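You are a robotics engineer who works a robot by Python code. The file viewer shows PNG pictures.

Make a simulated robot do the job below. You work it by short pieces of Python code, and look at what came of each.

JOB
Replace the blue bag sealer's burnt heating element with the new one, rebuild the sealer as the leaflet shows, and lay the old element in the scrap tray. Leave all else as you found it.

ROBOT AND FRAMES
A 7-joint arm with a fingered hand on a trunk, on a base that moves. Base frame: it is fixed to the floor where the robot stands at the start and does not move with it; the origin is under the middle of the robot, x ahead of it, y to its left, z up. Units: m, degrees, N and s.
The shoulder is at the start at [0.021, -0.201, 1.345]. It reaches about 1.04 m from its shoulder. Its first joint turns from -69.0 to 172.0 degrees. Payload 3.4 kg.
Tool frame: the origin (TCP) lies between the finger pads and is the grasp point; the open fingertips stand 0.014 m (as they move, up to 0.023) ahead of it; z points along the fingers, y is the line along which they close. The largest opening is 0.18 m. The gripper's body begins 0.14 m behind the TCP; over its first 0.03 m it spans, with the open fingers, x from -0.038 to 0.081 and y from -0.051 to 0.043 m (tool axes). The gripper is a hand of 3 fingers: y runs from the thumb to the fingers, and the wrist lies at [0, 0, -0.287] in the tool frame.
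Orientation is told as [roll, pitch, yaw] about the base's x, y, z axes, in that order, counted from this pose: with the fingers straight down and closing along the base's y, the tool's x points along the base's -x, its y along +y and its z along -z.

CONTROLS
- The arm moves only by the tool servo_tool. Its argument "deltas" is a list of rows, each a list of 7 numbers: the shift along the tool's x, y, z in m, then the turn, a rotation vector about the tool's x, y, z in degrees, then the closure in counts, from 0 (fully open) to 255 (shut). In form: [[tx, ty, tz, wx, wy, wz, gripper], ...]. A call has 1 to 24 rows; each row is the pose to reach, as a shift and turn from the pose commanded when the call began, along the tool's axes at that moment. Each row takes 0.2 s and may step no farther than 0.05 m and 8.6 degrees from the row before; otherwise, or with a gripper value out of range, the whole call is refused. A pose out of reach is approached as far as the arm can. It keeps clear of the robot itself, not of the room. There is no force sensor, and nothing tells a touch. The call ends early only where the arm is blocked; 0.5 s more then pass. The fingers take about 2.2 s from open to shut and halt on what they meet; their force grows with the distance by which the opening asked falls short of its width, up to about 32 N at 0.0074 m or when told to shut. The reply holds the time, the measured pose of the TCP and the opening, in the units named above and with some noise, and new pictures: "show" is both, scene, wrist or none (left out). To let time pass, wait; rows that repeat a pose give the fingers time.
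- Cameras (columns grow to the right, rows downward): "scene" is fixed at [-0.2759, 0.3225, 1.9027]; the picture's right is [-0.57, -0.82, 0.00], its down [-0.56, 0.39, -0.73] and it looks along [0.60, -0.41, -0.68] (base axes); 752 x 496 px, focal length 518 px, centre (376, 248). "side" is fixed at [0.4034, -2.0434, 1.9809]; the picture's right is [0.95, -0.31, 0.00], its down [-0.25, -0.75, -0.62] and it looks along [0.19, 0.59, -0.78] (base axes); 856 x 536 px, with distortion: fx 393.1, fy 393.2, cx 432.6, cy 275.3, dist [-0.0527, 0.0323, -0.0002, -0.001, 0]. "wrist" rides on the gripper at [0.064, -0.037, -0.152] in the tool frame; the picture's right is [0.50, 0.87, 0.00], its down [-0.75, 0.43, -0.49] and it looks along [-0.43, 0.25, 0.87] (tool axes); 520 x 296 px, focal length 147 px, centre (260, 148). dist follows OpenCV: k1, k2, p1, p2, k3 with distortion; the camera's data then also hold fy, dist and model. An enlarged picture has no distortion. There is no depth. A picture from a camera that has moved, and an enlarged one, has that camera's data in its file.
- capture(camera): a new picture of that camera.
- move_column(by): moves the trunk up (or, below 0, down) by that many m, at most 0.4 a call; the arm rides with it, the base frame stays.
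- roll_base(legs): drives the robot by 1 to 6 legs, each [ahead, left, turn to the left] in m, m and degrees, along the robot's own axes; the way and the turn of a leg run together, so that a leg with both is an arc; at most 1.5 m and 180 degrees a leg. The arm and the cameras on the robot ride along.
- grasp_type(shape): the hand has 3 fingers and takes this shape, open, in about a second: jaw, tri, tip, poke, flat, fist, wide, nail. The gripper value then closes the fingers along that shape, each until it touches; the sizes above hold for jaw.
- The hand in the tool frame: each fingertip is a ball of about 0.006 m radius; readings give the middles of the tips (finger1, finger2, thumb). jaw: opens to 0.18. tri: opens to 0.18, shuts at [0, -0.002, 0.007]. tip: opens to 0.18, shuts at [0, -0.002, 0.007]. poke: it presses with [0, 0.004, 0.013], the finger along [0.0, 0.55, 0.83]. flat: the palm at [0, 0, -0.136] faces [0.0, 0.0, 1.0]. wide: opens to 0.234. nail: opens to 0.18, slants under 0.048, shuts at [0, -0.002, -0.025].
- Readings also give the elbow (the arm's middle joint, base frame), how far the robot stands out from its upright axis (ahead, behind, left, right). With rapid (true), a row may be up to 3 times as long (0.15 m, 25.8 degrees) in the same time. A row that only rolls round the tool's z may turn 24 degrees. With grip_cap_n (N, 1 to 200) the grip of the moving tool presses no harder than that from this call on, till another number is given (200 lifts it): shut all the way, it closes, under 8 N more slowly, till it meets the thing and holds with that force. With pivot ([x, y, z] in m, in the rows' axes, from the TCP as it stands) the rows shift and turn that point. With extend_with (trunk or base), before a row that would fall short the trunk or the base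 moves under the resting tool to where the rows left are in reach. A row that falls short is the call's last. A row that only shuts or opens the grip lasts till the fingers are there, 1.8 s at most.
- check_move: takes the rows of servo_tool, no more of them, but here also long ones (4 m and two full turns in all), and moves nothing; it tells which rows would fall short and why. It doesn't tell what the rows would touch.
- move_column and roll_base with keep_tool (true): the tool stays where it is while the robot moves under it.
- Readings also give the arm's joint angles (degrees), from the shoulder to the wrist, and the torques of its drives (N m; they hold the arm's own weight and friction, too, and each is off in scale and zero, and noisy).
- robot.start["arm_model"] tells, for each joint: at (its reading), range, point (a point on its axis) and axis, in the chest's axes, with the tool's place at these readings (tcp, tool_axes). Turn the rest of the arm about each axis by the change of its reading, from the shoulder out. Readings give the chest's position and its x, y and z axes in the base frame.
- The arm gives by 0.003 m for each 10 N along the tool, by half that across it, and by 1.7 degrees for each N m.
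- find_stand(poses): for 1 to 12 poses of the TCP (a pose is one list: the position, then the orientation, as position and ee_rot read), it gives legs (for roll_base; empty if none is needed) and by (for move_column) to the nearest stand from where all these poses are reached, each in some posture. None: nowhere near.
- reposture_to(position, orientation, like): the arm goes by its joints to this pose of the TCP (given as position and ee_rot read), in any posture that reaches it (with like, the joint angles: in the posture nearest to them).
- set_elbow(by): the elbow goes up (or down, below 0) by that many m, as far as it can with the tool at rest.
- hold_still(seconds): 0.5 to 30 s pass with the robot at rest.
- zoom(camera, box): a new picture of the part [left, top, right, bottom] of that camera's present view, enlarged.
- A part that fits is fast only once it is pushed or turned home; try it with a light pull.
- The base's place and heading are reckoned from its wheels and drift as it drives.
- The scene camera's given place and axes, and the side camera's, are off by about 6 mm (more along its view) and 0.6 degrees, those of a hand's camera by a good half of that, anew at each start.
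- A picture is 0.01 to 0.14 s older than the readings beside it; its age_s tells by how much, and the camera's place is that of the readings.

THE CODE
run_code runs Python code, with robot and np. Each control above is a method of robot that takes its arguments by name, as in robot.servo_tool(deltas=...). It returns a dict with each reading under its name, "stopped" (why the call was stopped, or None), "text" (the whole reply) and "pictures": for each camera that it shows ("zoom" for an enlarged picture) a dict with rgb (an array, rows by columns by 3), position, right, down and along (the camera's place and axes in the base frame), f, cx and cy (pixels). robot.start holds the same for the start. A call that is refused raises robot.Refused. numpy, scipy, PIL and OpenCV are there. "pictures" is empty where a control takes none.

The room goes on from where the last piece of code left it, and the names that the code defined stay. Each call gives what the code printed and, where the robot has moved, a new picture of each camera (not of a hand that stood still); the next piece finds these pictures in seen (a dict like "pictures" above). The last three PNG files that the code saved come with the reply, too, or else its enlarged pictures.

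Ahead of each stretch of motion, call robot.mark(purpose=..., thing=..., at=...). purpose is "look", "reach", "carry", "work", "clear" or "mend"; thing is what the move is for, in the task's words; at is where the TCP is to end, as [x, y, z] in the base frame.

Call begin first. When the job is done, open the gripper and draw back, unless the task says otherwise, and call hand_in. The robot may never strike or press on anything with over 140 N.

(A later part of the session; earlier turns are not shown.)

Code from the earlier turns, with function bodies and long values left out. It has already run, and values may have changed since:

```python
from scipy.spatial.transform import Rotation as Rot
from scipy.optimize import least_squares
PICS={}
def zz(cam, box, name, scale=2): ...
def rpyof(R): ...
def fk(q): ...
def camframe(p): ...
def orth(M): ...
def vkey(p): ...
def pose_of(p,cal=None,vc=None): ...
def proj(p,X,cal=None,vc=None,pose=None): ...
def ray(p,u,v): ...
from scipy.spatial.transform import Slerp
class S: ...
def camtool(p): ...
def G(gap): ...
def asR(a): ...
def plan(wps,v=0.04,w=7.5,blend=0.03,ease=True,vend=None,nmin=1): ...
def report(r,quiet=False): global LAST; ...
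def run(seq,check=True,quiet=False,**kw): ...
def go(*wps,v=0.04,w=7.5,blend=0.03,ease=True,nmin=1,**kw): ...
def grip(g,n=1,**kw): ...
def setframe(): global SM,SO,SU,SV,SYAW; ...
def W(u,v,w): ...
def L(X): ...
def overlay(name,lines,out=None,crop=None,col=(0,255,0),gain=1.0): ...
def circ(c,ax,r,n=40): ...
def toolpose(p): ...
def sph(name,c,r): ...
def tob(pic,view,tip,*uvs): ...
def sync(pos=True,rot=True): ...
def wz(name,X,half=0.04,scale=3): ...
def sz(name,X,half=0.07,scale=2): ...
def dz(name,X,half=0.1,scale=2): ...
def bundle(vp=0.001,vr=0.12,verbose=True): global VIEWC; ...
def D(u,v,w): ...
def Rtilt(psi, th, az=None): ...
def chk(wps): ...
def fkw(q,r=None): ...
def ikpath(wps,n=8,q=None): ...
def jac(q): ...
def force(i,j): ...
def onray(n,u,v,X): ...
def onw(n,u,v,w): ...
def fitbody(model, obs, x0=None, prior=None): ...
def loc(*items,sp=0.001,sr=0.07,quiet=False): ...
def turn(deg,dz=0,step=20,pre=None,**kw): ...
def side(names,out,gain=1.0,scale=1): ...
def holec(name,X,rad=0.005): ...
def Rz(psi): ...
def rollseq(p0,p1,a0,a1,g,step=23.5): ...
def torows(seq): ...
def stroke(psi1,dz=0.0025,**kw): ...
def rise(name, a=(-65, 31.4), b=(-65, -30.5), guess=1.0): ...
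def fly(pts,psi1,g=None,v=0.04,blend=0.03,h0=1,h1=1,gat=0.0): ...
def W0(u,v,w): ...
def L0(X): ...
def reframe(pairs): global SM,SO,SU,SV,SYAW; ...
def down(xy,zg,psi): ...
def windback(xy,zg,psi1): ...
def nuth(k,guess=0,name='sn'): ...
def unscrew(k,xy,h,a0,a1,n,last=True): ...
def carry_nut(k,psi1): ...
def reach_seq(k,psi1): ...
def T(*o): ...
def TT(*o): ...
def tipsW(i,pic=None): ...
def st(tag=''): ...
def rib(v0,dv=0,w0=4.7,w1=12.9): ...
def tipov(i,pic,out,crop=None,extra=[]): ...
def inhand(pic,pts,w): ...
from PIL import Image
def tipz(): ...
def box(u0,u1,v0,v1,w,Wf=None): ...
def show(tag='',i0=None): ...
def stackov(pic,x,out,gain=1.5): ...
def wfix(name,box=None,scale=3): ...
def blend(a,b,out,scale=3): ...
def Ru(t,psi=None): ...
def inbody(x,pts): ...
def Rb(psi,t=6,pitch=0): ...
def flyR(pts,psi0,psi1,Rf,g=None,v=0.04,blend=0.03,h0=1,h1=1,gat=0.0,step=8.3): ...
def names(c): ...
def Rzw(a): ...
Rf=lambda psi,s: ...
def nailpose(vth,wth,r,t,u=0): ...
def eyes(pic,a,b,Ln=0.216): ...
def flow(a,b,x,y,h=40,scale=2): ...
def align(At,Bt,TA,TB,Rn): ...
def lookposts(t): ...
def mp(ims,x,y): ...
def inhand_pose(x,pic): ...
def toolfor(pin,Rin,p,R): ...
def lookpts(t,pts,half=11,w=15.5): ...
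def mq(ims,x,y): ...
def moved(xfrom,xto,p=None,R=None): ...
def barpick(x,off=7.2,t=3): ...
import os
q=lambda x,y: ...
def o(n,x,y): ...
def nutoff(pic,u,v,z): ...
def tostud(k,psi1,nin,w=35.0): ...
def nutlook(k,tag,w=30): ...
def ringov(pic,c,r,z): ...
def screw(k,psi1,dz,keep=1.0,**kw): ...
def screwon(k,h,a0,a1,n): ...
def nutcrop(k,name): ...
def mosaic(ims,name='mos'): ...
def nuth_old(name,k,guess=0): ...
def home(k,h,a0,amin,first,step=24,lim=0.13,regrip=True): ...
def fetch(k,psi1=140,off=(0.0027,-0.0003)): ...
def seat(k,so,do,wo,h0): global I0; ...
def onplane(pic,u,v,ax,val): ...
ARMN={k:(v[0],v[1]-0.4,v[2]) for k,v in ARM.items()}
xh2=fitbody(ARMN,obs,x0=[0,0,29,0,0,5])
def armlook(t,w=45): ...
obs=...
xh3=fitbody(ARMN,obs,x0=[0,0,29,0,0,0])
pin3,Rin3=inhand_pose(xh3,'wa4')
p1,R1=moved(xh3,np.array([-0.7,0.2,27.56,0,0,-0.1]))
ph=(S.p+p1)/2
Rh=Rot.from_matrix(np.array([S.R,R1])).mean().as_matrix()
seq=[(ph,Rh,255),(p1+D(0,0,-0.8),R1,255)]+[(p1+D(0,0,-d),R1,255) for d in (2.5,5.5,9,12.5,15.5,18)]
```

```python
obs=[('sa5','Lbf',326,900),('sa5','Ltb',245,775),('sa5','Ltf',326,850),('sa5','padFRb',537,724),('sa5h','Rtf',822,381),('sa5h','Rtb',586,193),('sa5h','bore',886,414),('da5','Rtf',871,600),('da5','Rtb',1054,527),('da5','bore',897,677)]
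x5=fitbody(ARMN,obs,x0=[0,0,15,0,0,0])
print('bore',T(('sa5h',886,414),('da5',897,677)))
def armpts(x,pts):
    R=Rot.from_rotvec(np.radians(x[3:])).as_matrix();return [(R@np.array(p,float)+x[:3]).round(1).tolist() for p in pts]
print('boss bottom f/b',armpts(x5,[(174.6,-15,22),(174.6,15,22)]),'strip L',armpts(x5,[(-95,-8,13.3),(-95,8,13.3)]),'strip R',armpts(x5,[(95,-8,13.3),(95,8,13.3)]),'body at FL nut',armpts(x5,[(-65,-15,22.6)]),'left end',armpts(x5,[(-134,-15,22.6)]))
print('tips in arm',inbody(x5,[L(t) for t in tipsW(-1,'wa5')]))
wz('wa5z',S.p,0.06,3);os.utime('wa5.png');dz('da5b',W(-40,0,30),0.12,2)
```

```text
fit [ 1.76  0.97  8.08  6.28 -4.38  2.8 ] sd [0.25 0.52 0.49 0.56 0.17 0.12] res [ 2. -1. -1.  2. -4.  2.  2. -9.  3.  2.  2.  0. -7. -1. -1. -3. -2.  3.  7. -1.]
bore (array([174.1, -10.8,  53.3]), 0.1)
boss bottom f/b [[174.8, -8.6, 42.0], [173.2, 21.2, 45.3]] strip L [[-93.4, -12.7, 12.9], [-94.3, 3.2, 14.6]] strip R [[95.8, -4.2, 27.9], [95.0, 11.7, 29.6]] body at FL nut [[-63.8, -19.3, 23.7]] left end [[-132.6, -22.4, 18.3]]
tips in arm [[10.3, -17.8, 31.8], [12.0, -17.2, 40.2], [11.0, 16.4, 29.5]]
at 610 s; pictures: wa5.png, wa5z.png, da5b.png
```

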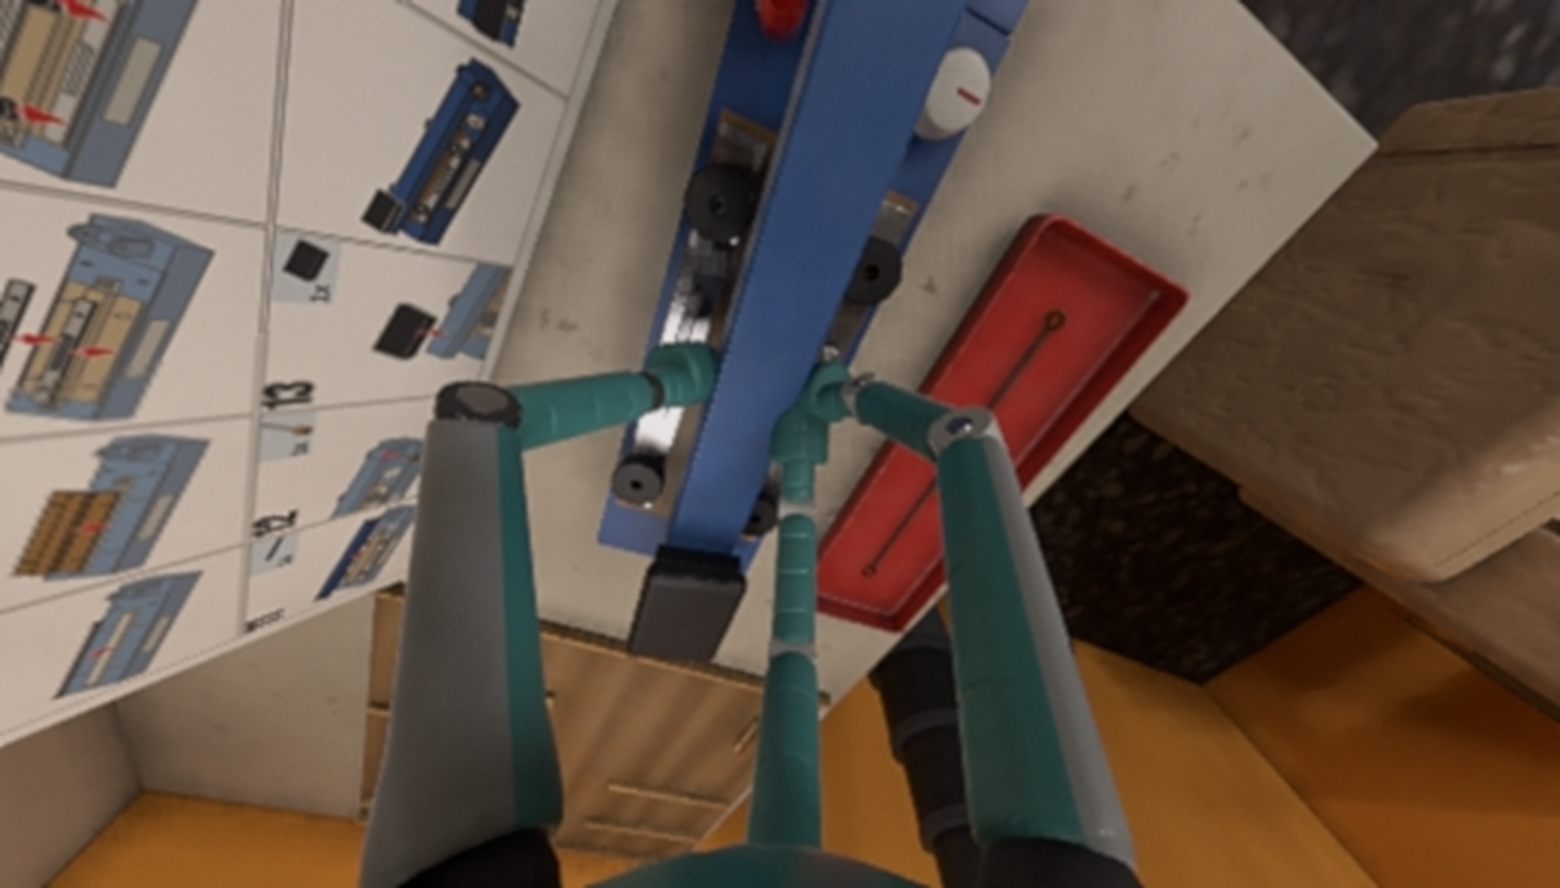

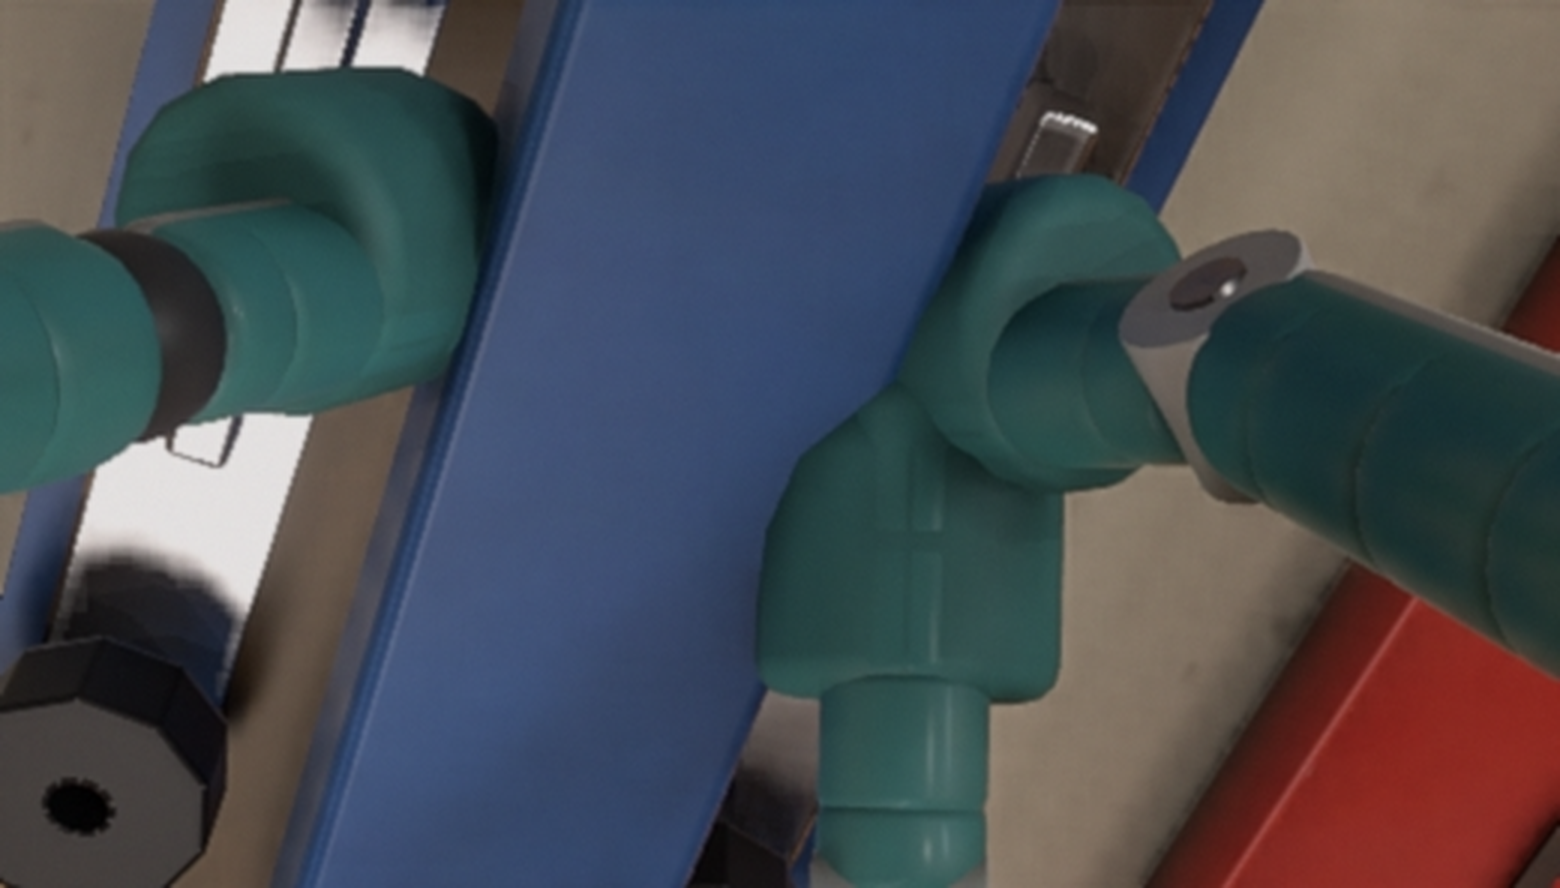

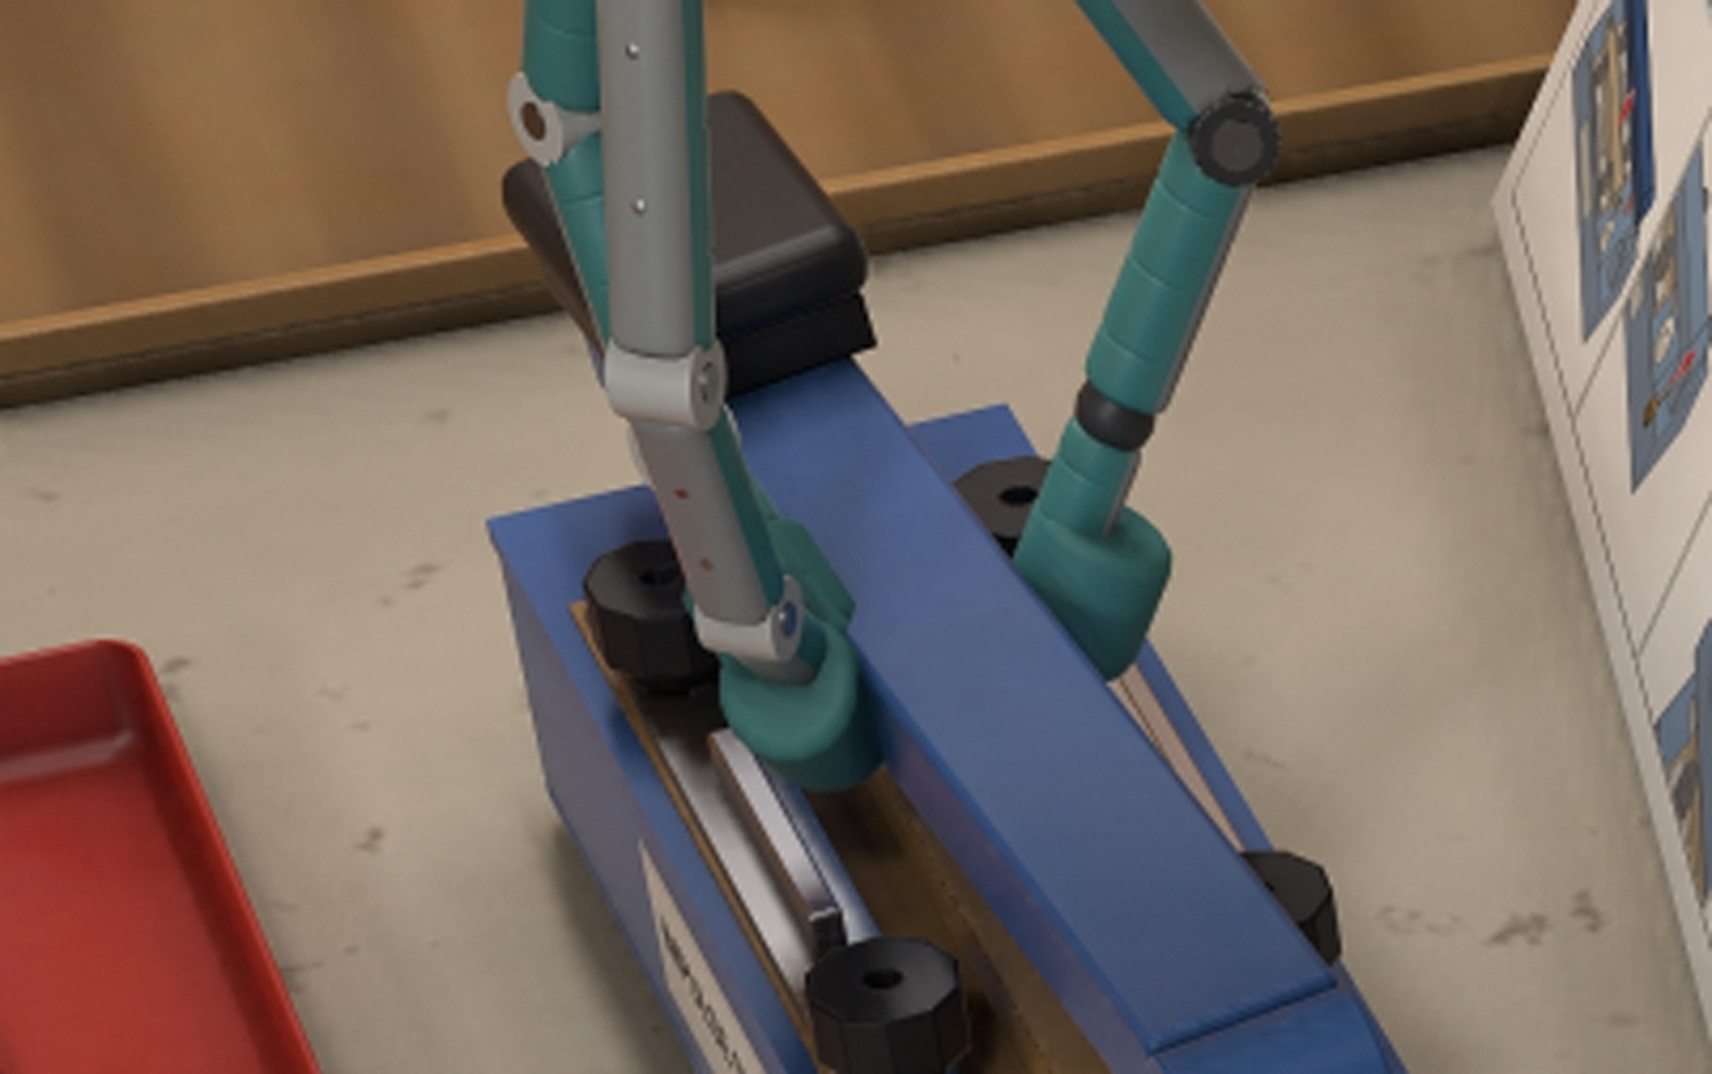

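```python
def posefrom(PL,PB,roll=0):
    a=np.array([-95,0,13.3]);b=np.array([174.6,0,33.])
    def f(x):
        R=Rot.from_rotvec(np.radians(x[3:])).as_matrix()
        return np.r_[(R@a+x[:3]-PL)[1:],R@b+x[:3]-PB,(np.degrees(np.arcsin(R[2,1]))-roll)]
    return least_squares(f,np.zeros(6)).x
xt=posefrom(np.array([0,-3.0,13.8]),np.array([173.4,-0.2,56.3]),0.5);print(xt.round(2))
p1,R1=moved(x5,xt);print(L(S.p).round(1),L(p1).round(1),rpyof(R1).round(1))
robot.mark(purpose='mend',thing="sealer's arm",at=[float(x) for x in p1-[0,0,0.009]])
p1=p1+[0,0,0.001];p0=S.p.copy();sl=Slerp([0,1],Rot.from_matrix(np.array([S.R,R1])))
seq=[(p0+(p1-p0)*s+[0,0,0.001*(1-s)],sl([s]).as_matrix()[0],255) for s in (0.25,0.6,0.9,1.0)]
run(seq,quiet=True,grip_cap_n=20);show();armlook('a6',40)
```

```text
[ 2.24 -1.82  8.61  0.53 -4.86  0.66]
[  6.3 -13.   45.4] [  5.9 -12.2  47.2] [ 7.1  2.  85.1]
 t 611.0 cmd [  5.9 -12.2  48.2] read [  3.4 -11.1  48.1] cam [  5.1 -13.4  48.6] [[5.4, 5.7, 8.2], [6.4, 5.3, 0.1], [-0.1, -29.5, 5.0]] [ 0.2 -0.8  1.4] 0.0273
at 611 s; pictures: scene, wrist, side, sa6.png, da6.png, sa6h.png
```

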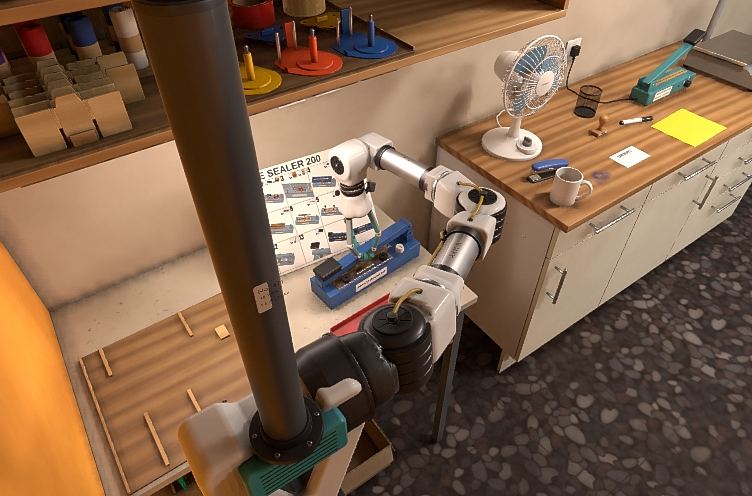

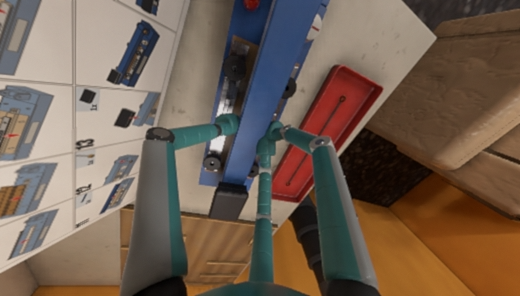

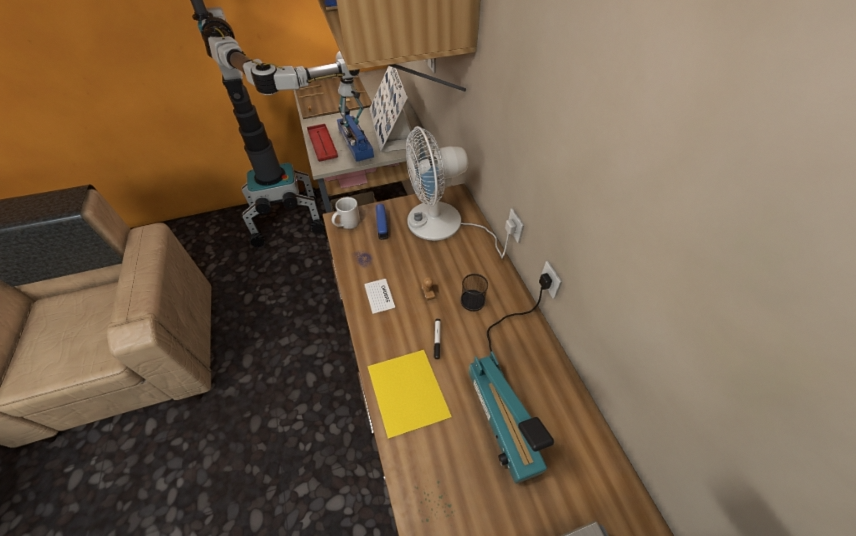

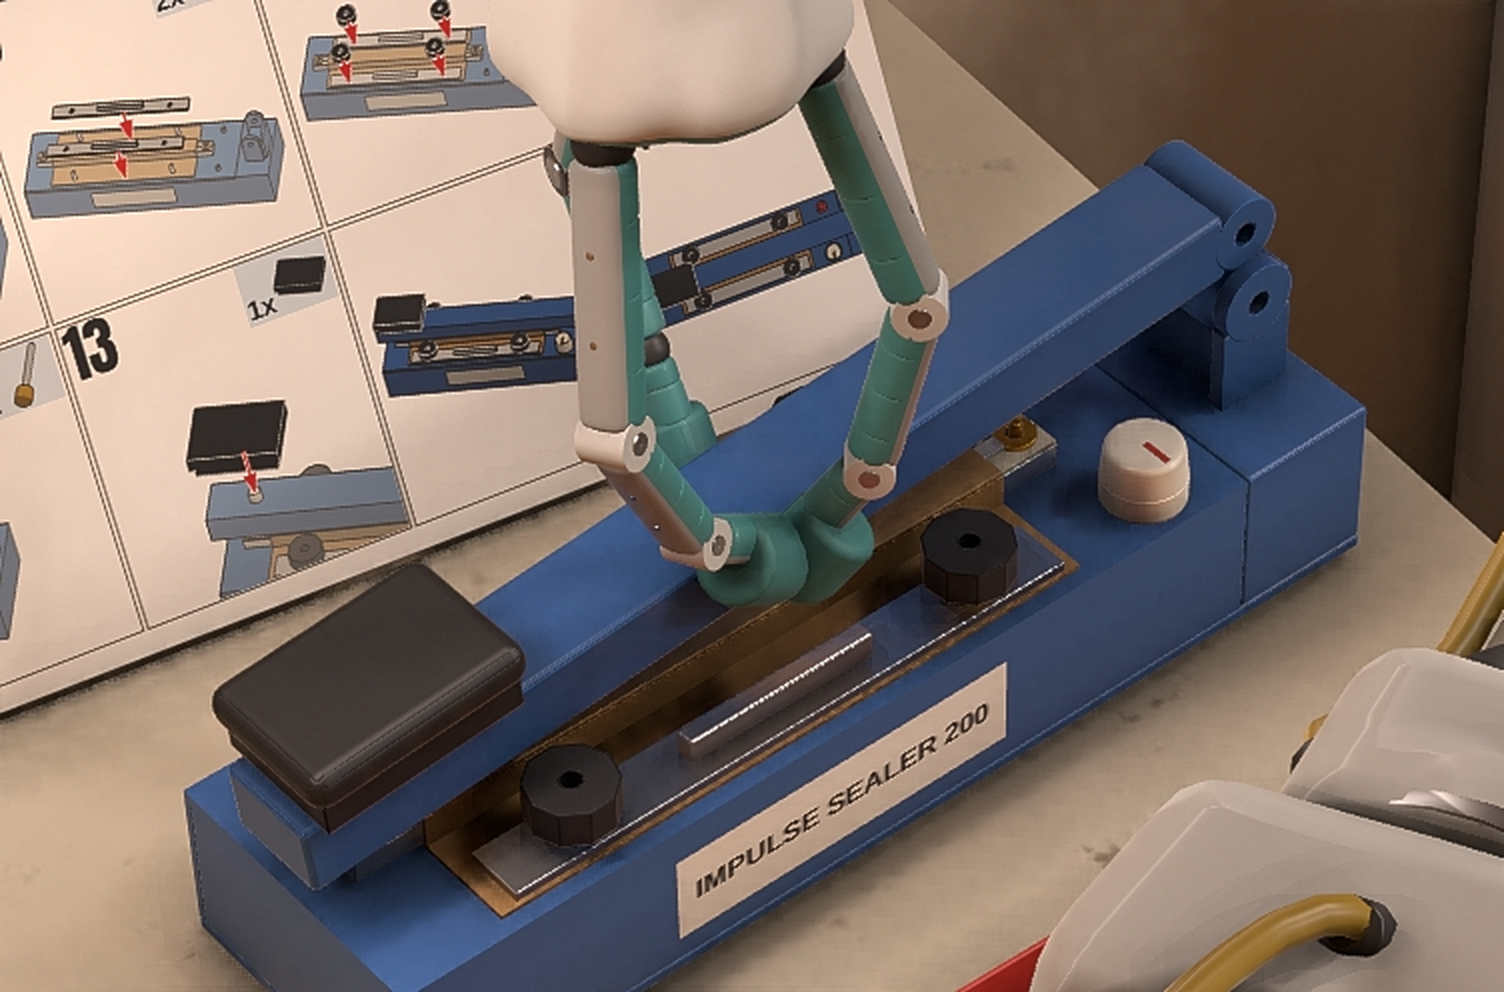

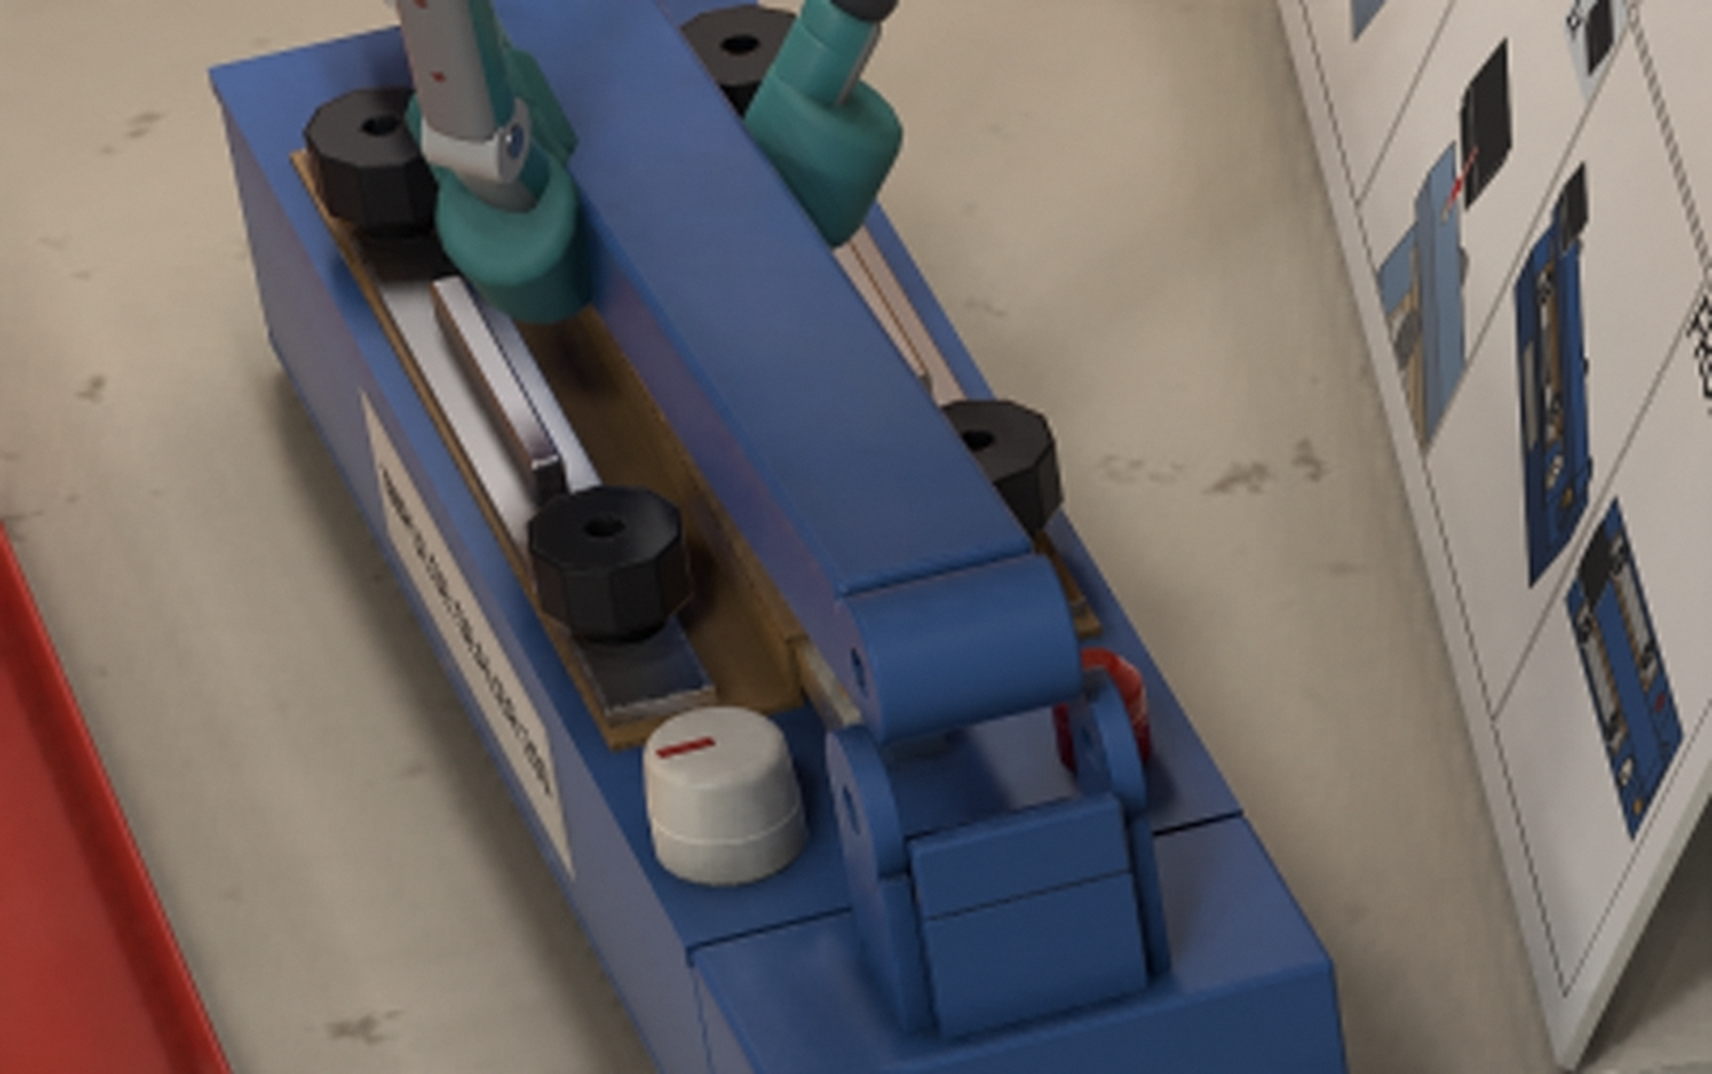

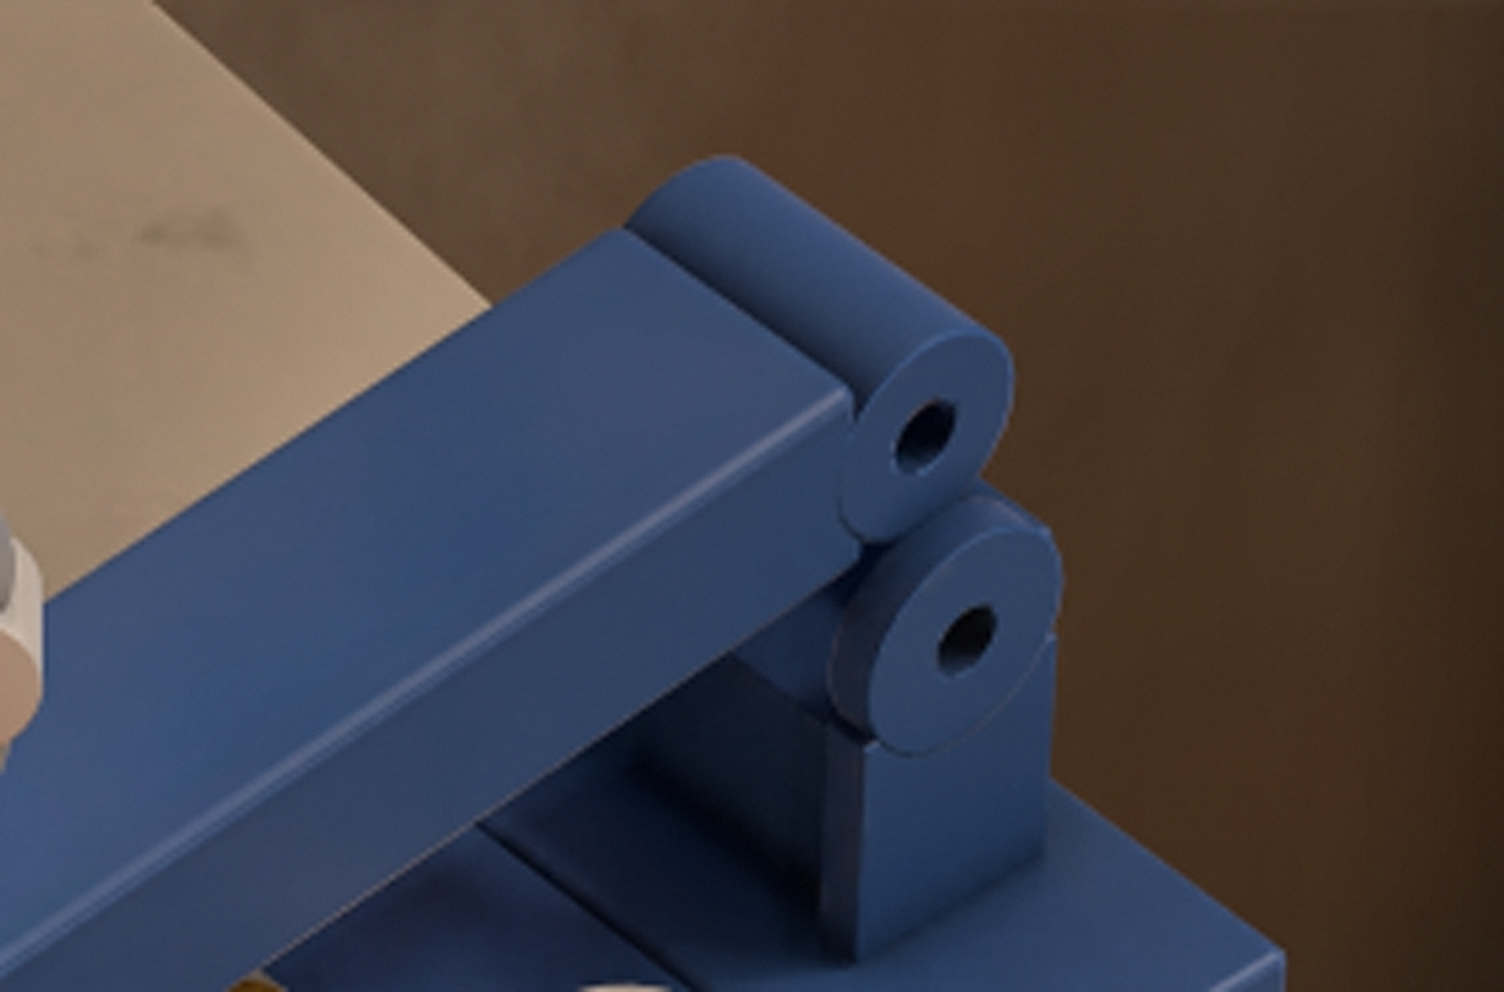

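```python
obs=[('sa6','Lbf',314,890),('sa6','Ltb',232,768),('sa6','Ltf',308,836),('sa6','padFRb',522,708),('sa6h','Rtf',846,391),('sa6h','Rtb',620,227),('sa6h','bore',925,436),('da6','Rtf',840,596),('da6','Rtb',1032,546),('da6','bore',859,672)]
x6=fitbody(ARMN,obs,x0=xt)
print('bore',T(('sa6h',925,436),('da6',859,672)))
print('boss bottom f/b',armpts(x6,[(174.6,-15,22),(174.6,15,22)]),'strip L',armpts(x6,[(-95,-8,13.3),(-95,8,13.3)]))
```

```text
fit [ 1.87 -2.49  7.36 -0.53 -4.7   0.55] sd [0.27 0.54 0.49 0.56 0.17 0.14] res [ 1.  0. -1.  1. -4.  1.  2. -5.  5.  4.  2.  1. -8. -3.  0. -6. -2.  1.  6.  0.]
bore (array([173.3, -16.5,  55. ]), 0.0)
boss bottom f/b [[174.2, -15.6, 43.7], [173.9, 14.4, 43.4]] strip L [[-93.8, -11.3, 12.9], [-94.0, 4.7, 12.8]]
at 611 s; pictures: none, as the robot has not moved
```

```python
def grasp_move(xf,xt,gp=(11,0,30.5)):
    a=np.array(armpts(xf,[gp])[0]);b=np.array(armpts(xt,[gp])[0])
    dR=SM@Rot.from_euler('z',xt[5]-xf[5],degrees=True).as_matrix()@SM.T
    return W(*b)+dR@(S.p-W(*a)),dR@S.R
x6c=x6.copy();x6c[1]-=0.3;x6c[5]-=0.1
xt=np.array([-0.3,-0.5,0.1,-0.5,0,0.25])
p1,R1=grasp_move(x6c,xt);print(L(S.p).round(1),L(p1).round(1),rpyof(R1).round(2))
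p0=S.p.copy();sl=Slerp([0,1],Rot.from_matrix(np.array([S.R,R1])));I0=len(S.log)-1
seq=[(np.r_[p0[:2]+(p1-p0)[:2]*a,p0[2]+(p1-p0)[2]*s],sl([a]).as_matrix()[0],255) for a,s in ((0.4,0.03),(0.7,0.15),(0.85,0.35),(1,0.6),(1,0.8),(1,0.95),(1,1.05))]
run(seq,quiet=True);show();armlook('a7',40)
```

```text
[  5.9 -12.2  48.2] [  6.3 -10.   40.1] [ 7.08  1.99 84.94]
 t 612.7 cmd [  6.3 -10.   39.7] read [  4.6 -10.1  39.1] cam [  6.8 -10.6  39.9] [[5.4, 5.7, 8.2], [5.4, 5.8, 1.0], [0.5, -28.8, 6.4]] [-0.2 -0.1 -1.2] 0.0273
at 613 s; pictures: scene, wrist, side, sa7.png, da7.png, sa7h.png
```

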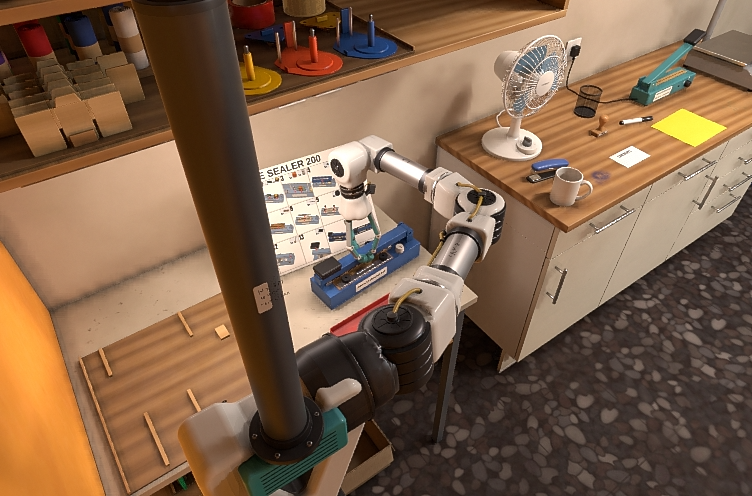

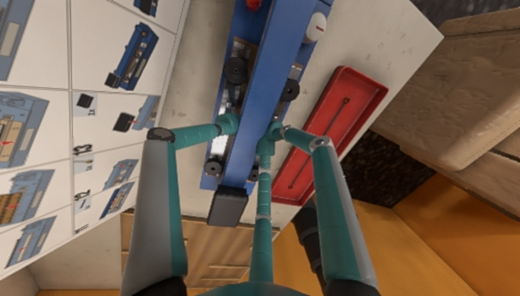

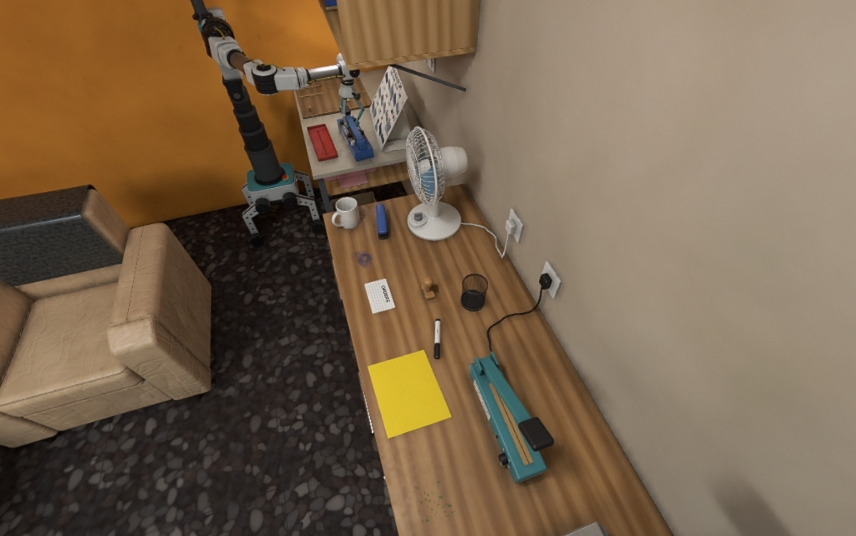

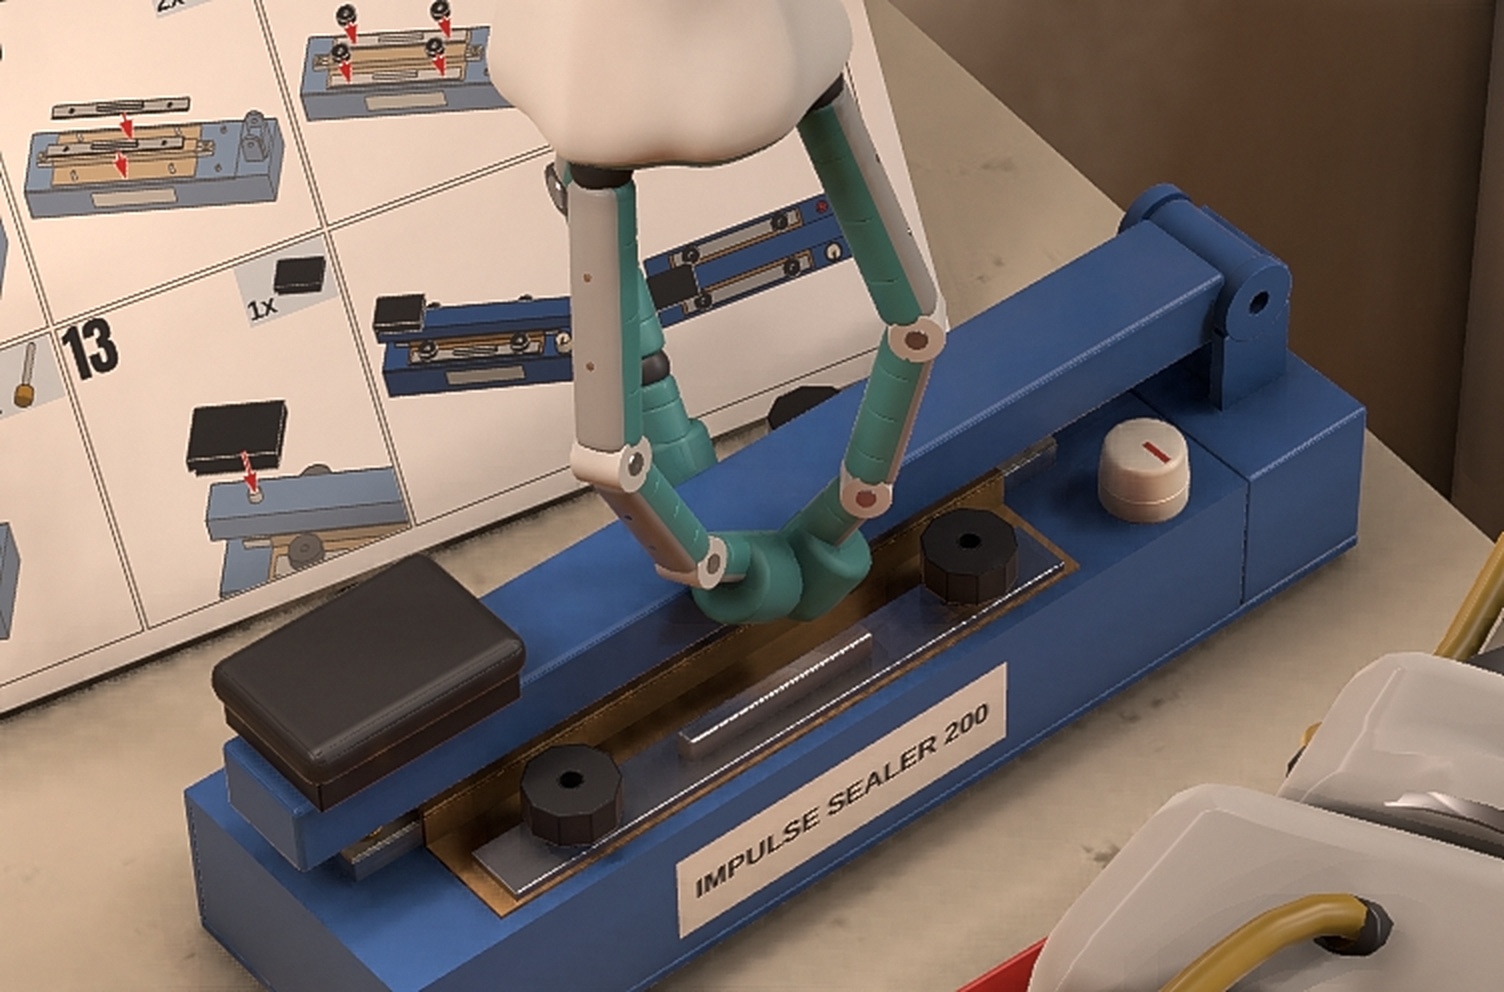

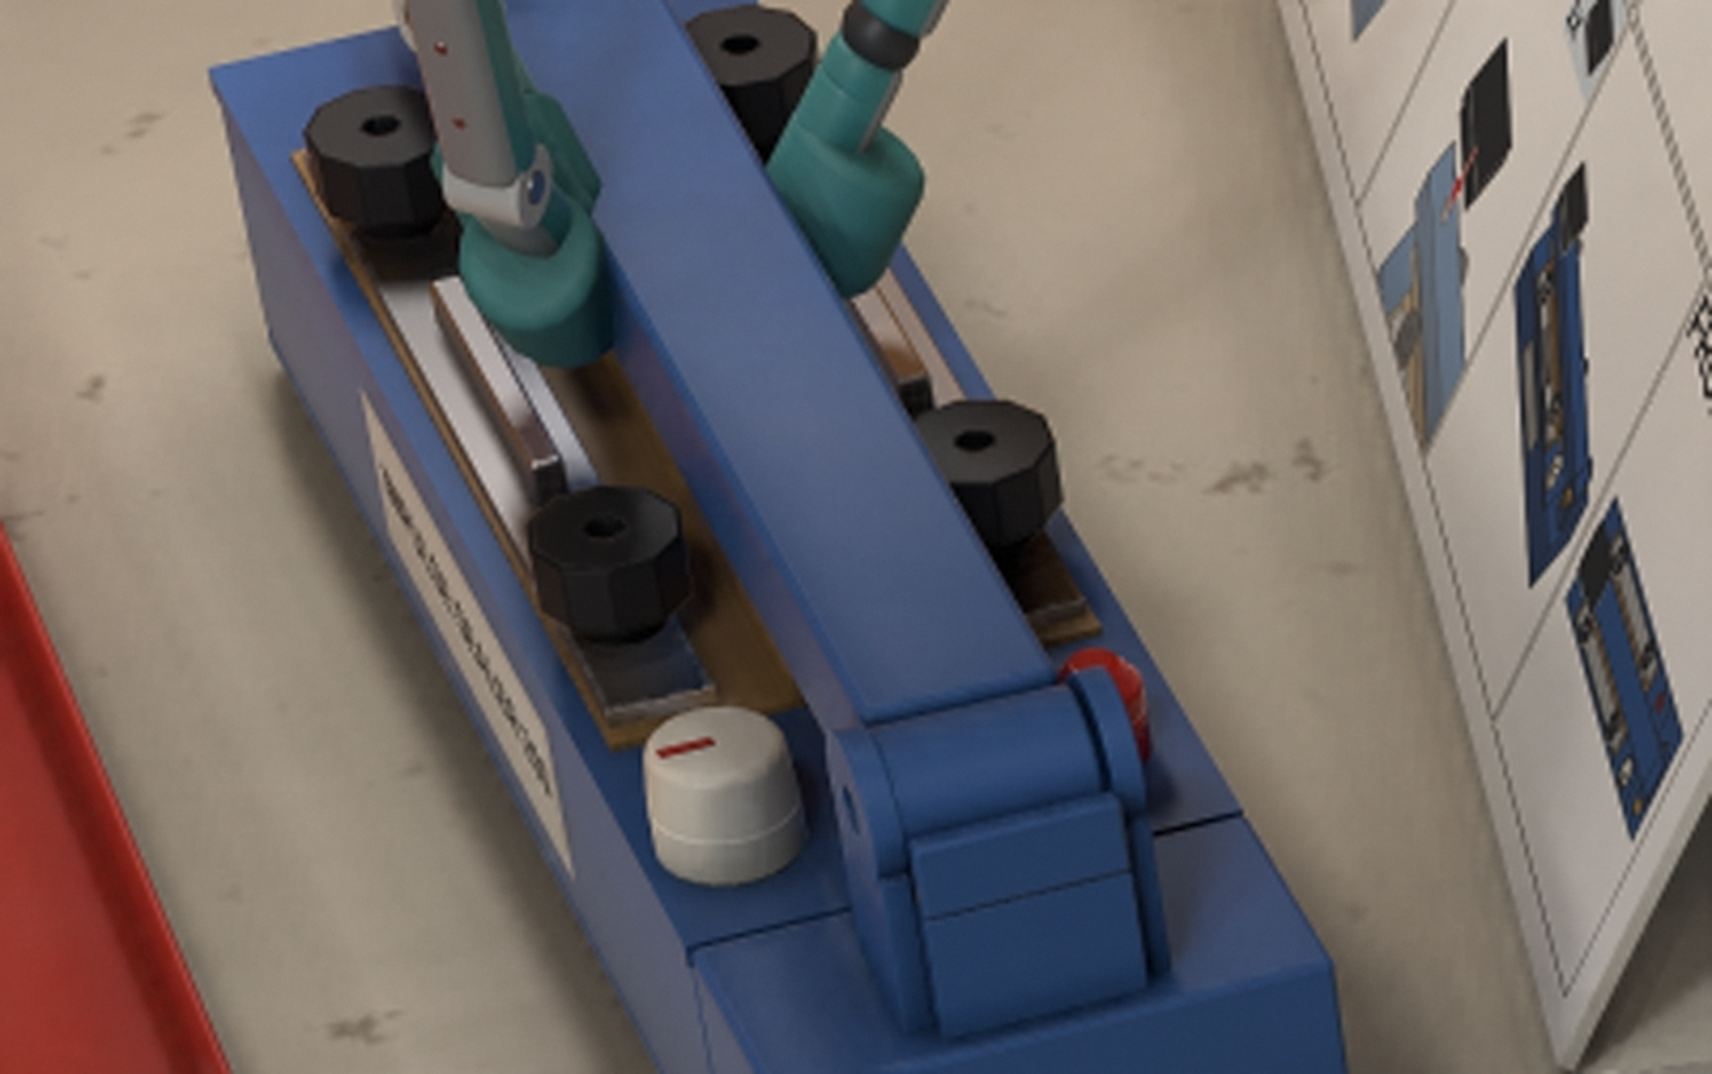

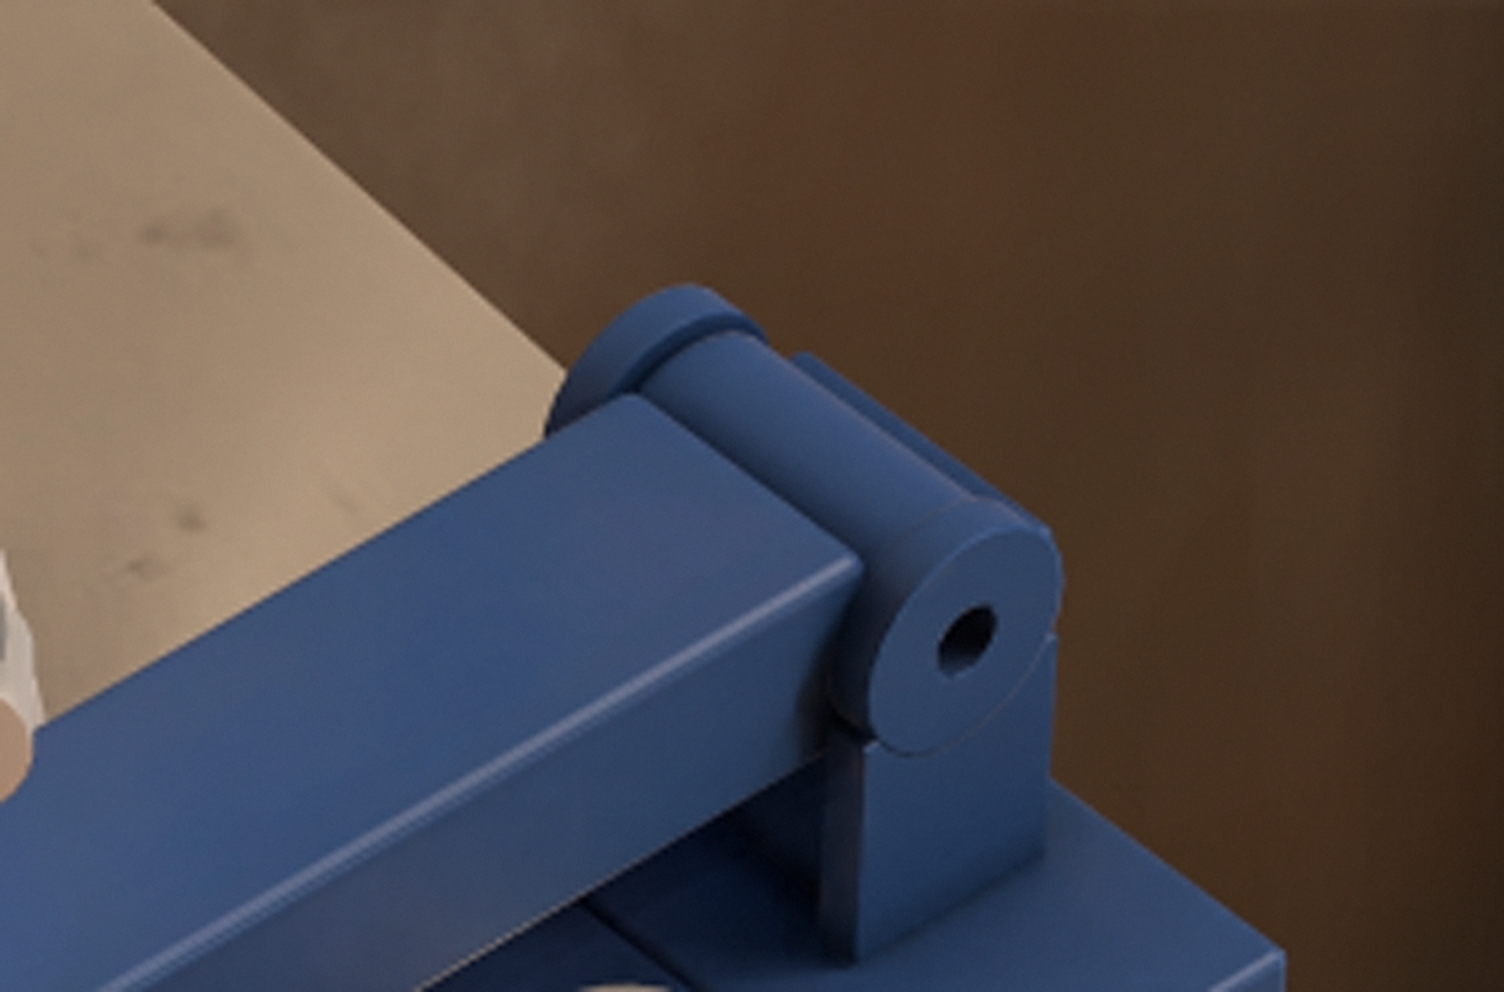

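```python
obs=[('sa7','Lbf',303,872),('sa7','Ltb',225,743),('sa7','Ltf',301,813),('sa7','padFRb',520,697),('sa7h','Rtf',857,561),('sa7h','Rtb',630,393),('da7','Rtf',864,723),('da7','Rtb',1058,676)]
x7=fitbody(ARMN,obs,x0=xt)
print('bore',armpts(x7,[(174.6,-15,33),(174.6,15,33)]))
# bore relative to Rtf/Rtb in the earlier hover picture
print(T(('sa6h',846,391),('da6',840,596)),T(('sa6h',620,227),('da6',1032,546)),T(('sa6h',925,436),('da6',859,672)))
print(T(('sa4h',827,371),('da4',880,608)),T(('sa4h',596,201),('da4',1068,557)),T(('sa4h',895,427),('da4',899,685)))
print(T(('sa7h',857,561),('da7',864,723)),T(('sa7h',630,393),('da7',1058,676)),'lug',T(('sa7h',967,640),('da7',849,808)))
out=[]
for n in PICS:
    p=PICS[n];pos=np.array(p['position'])
    if pos[2]<1.5 or not os.path.exists(n+'.png'): continue
    X=W(172,0,35);uv=proj(n,X);im=Image.open(n+'.png')
    if 100<uv[0]<im.size[0]-100 and 100<uv[1]<im.size[1]-100: out.append('%s:%s%d'%(n,'S' if pos[1]>0 else 'D',p['f']))
print(' '.join(out))
```

```text
fit [-0.11 -0.11  0.55 -0.06  0.27  0.03] sd [0.23 0.51 0.42 0.53 0.13 0.11] res [ 1. -2.  1.  1. -3.  1.  2. -1. -1.  2.  1. -1.  4. -3. -2.  1.]
bore [[174.6, -15.0, 32.8], [174.6, 15.0, 32.7]]
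(array([165.1, -15.2,  63.4]), 0.6) (array([164.9,  15. ,  63.6]), 0.1) (array([173.3, -16.5,  55. ]), 0.0)
(array([167.6, -11.5,  69.6]), 0.3) (array([167.1,  18.5,  70.4]), 0.1) (array([174.7, -12.5,  60.4]), 0.3)
(array([167.2, -15.4,  42.6]), 0.4) (array([167.3,  15.4,  42.5]), 0.2) lug (array([174.7, -21.8,  33.6]), 0.0)
c2:S517 d3:D5975 s2b:S6420 d4:D5975 s5:S7787 d5:D2509 s6:S7787 s7:S7787 s8:S7782 d8:D5975 s14:S2418 d14:D5631 s15b:S2418 s16:S2418 d16:D4364 s17:S2418 d17:D4364 s18:S2400 d18:D4364 d36b:D5975 d44:D5975 d46:D5975 d47:D5975 d48:D5975 d51:D5975 d52:D5975 d53:D5975 d54:D5975 d56:D5975 dc1:D5975 dc2:D5975 de0:D5975 de1:D5975 dn4:D5975 dh0:D5975 sh0:S8284 sa3:S2781 da3:D5975 sa3h:S8284 sa4:S2761 da4:D5975 sa4h:S8284 sa5:S2781 da5:D5975 sa5h:S8284 sa6:S2781 da6:D5975 sa6h:S8284 sa7:S2781 da7:D5975 sa7h:S8284
at 613 s; pictures: none, as the robot has not moved
```

```python
robot.mark(purpose='clear',thing="sealer's arm",at=[float(x) for x in S.p+[0,0,0.04]])
run([(S.p,S.R,255)]*2,quiet=True,grip_cap_n=2);show()
run([(S.p+D(0,0.6,0),S.R,G(0.060))]*2,quiet=True);show();armlook('a8',40)
```

```text
t 613.7 cmd [  6.3 -10.   39.7] read [ 4.6 -9.7 41.2] cam [  7.3 -11.   40.4] [[4.7, 3.7, 6.8], [-4.9, 8.3, 5.0], [0.6, -31.9, 6.9]] [-0.1  0.6 -2.9] 0.0279
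 t 615.8 cmd [ 6.3 -9.4 39.7] read [ 4.4 -6.6 38.9] cam [ 7.2 -8.8 39.4] [[30.7, 18.1, 7.0], [-32.5, 18.9, 7.4], [-0.3, -35.7, 6.4]] [ 0.2  0.2 -2.4] 0.0603
at 616 s; pictures: scene, wrist, side, sa8.png, da8.png, sa8h.png
```

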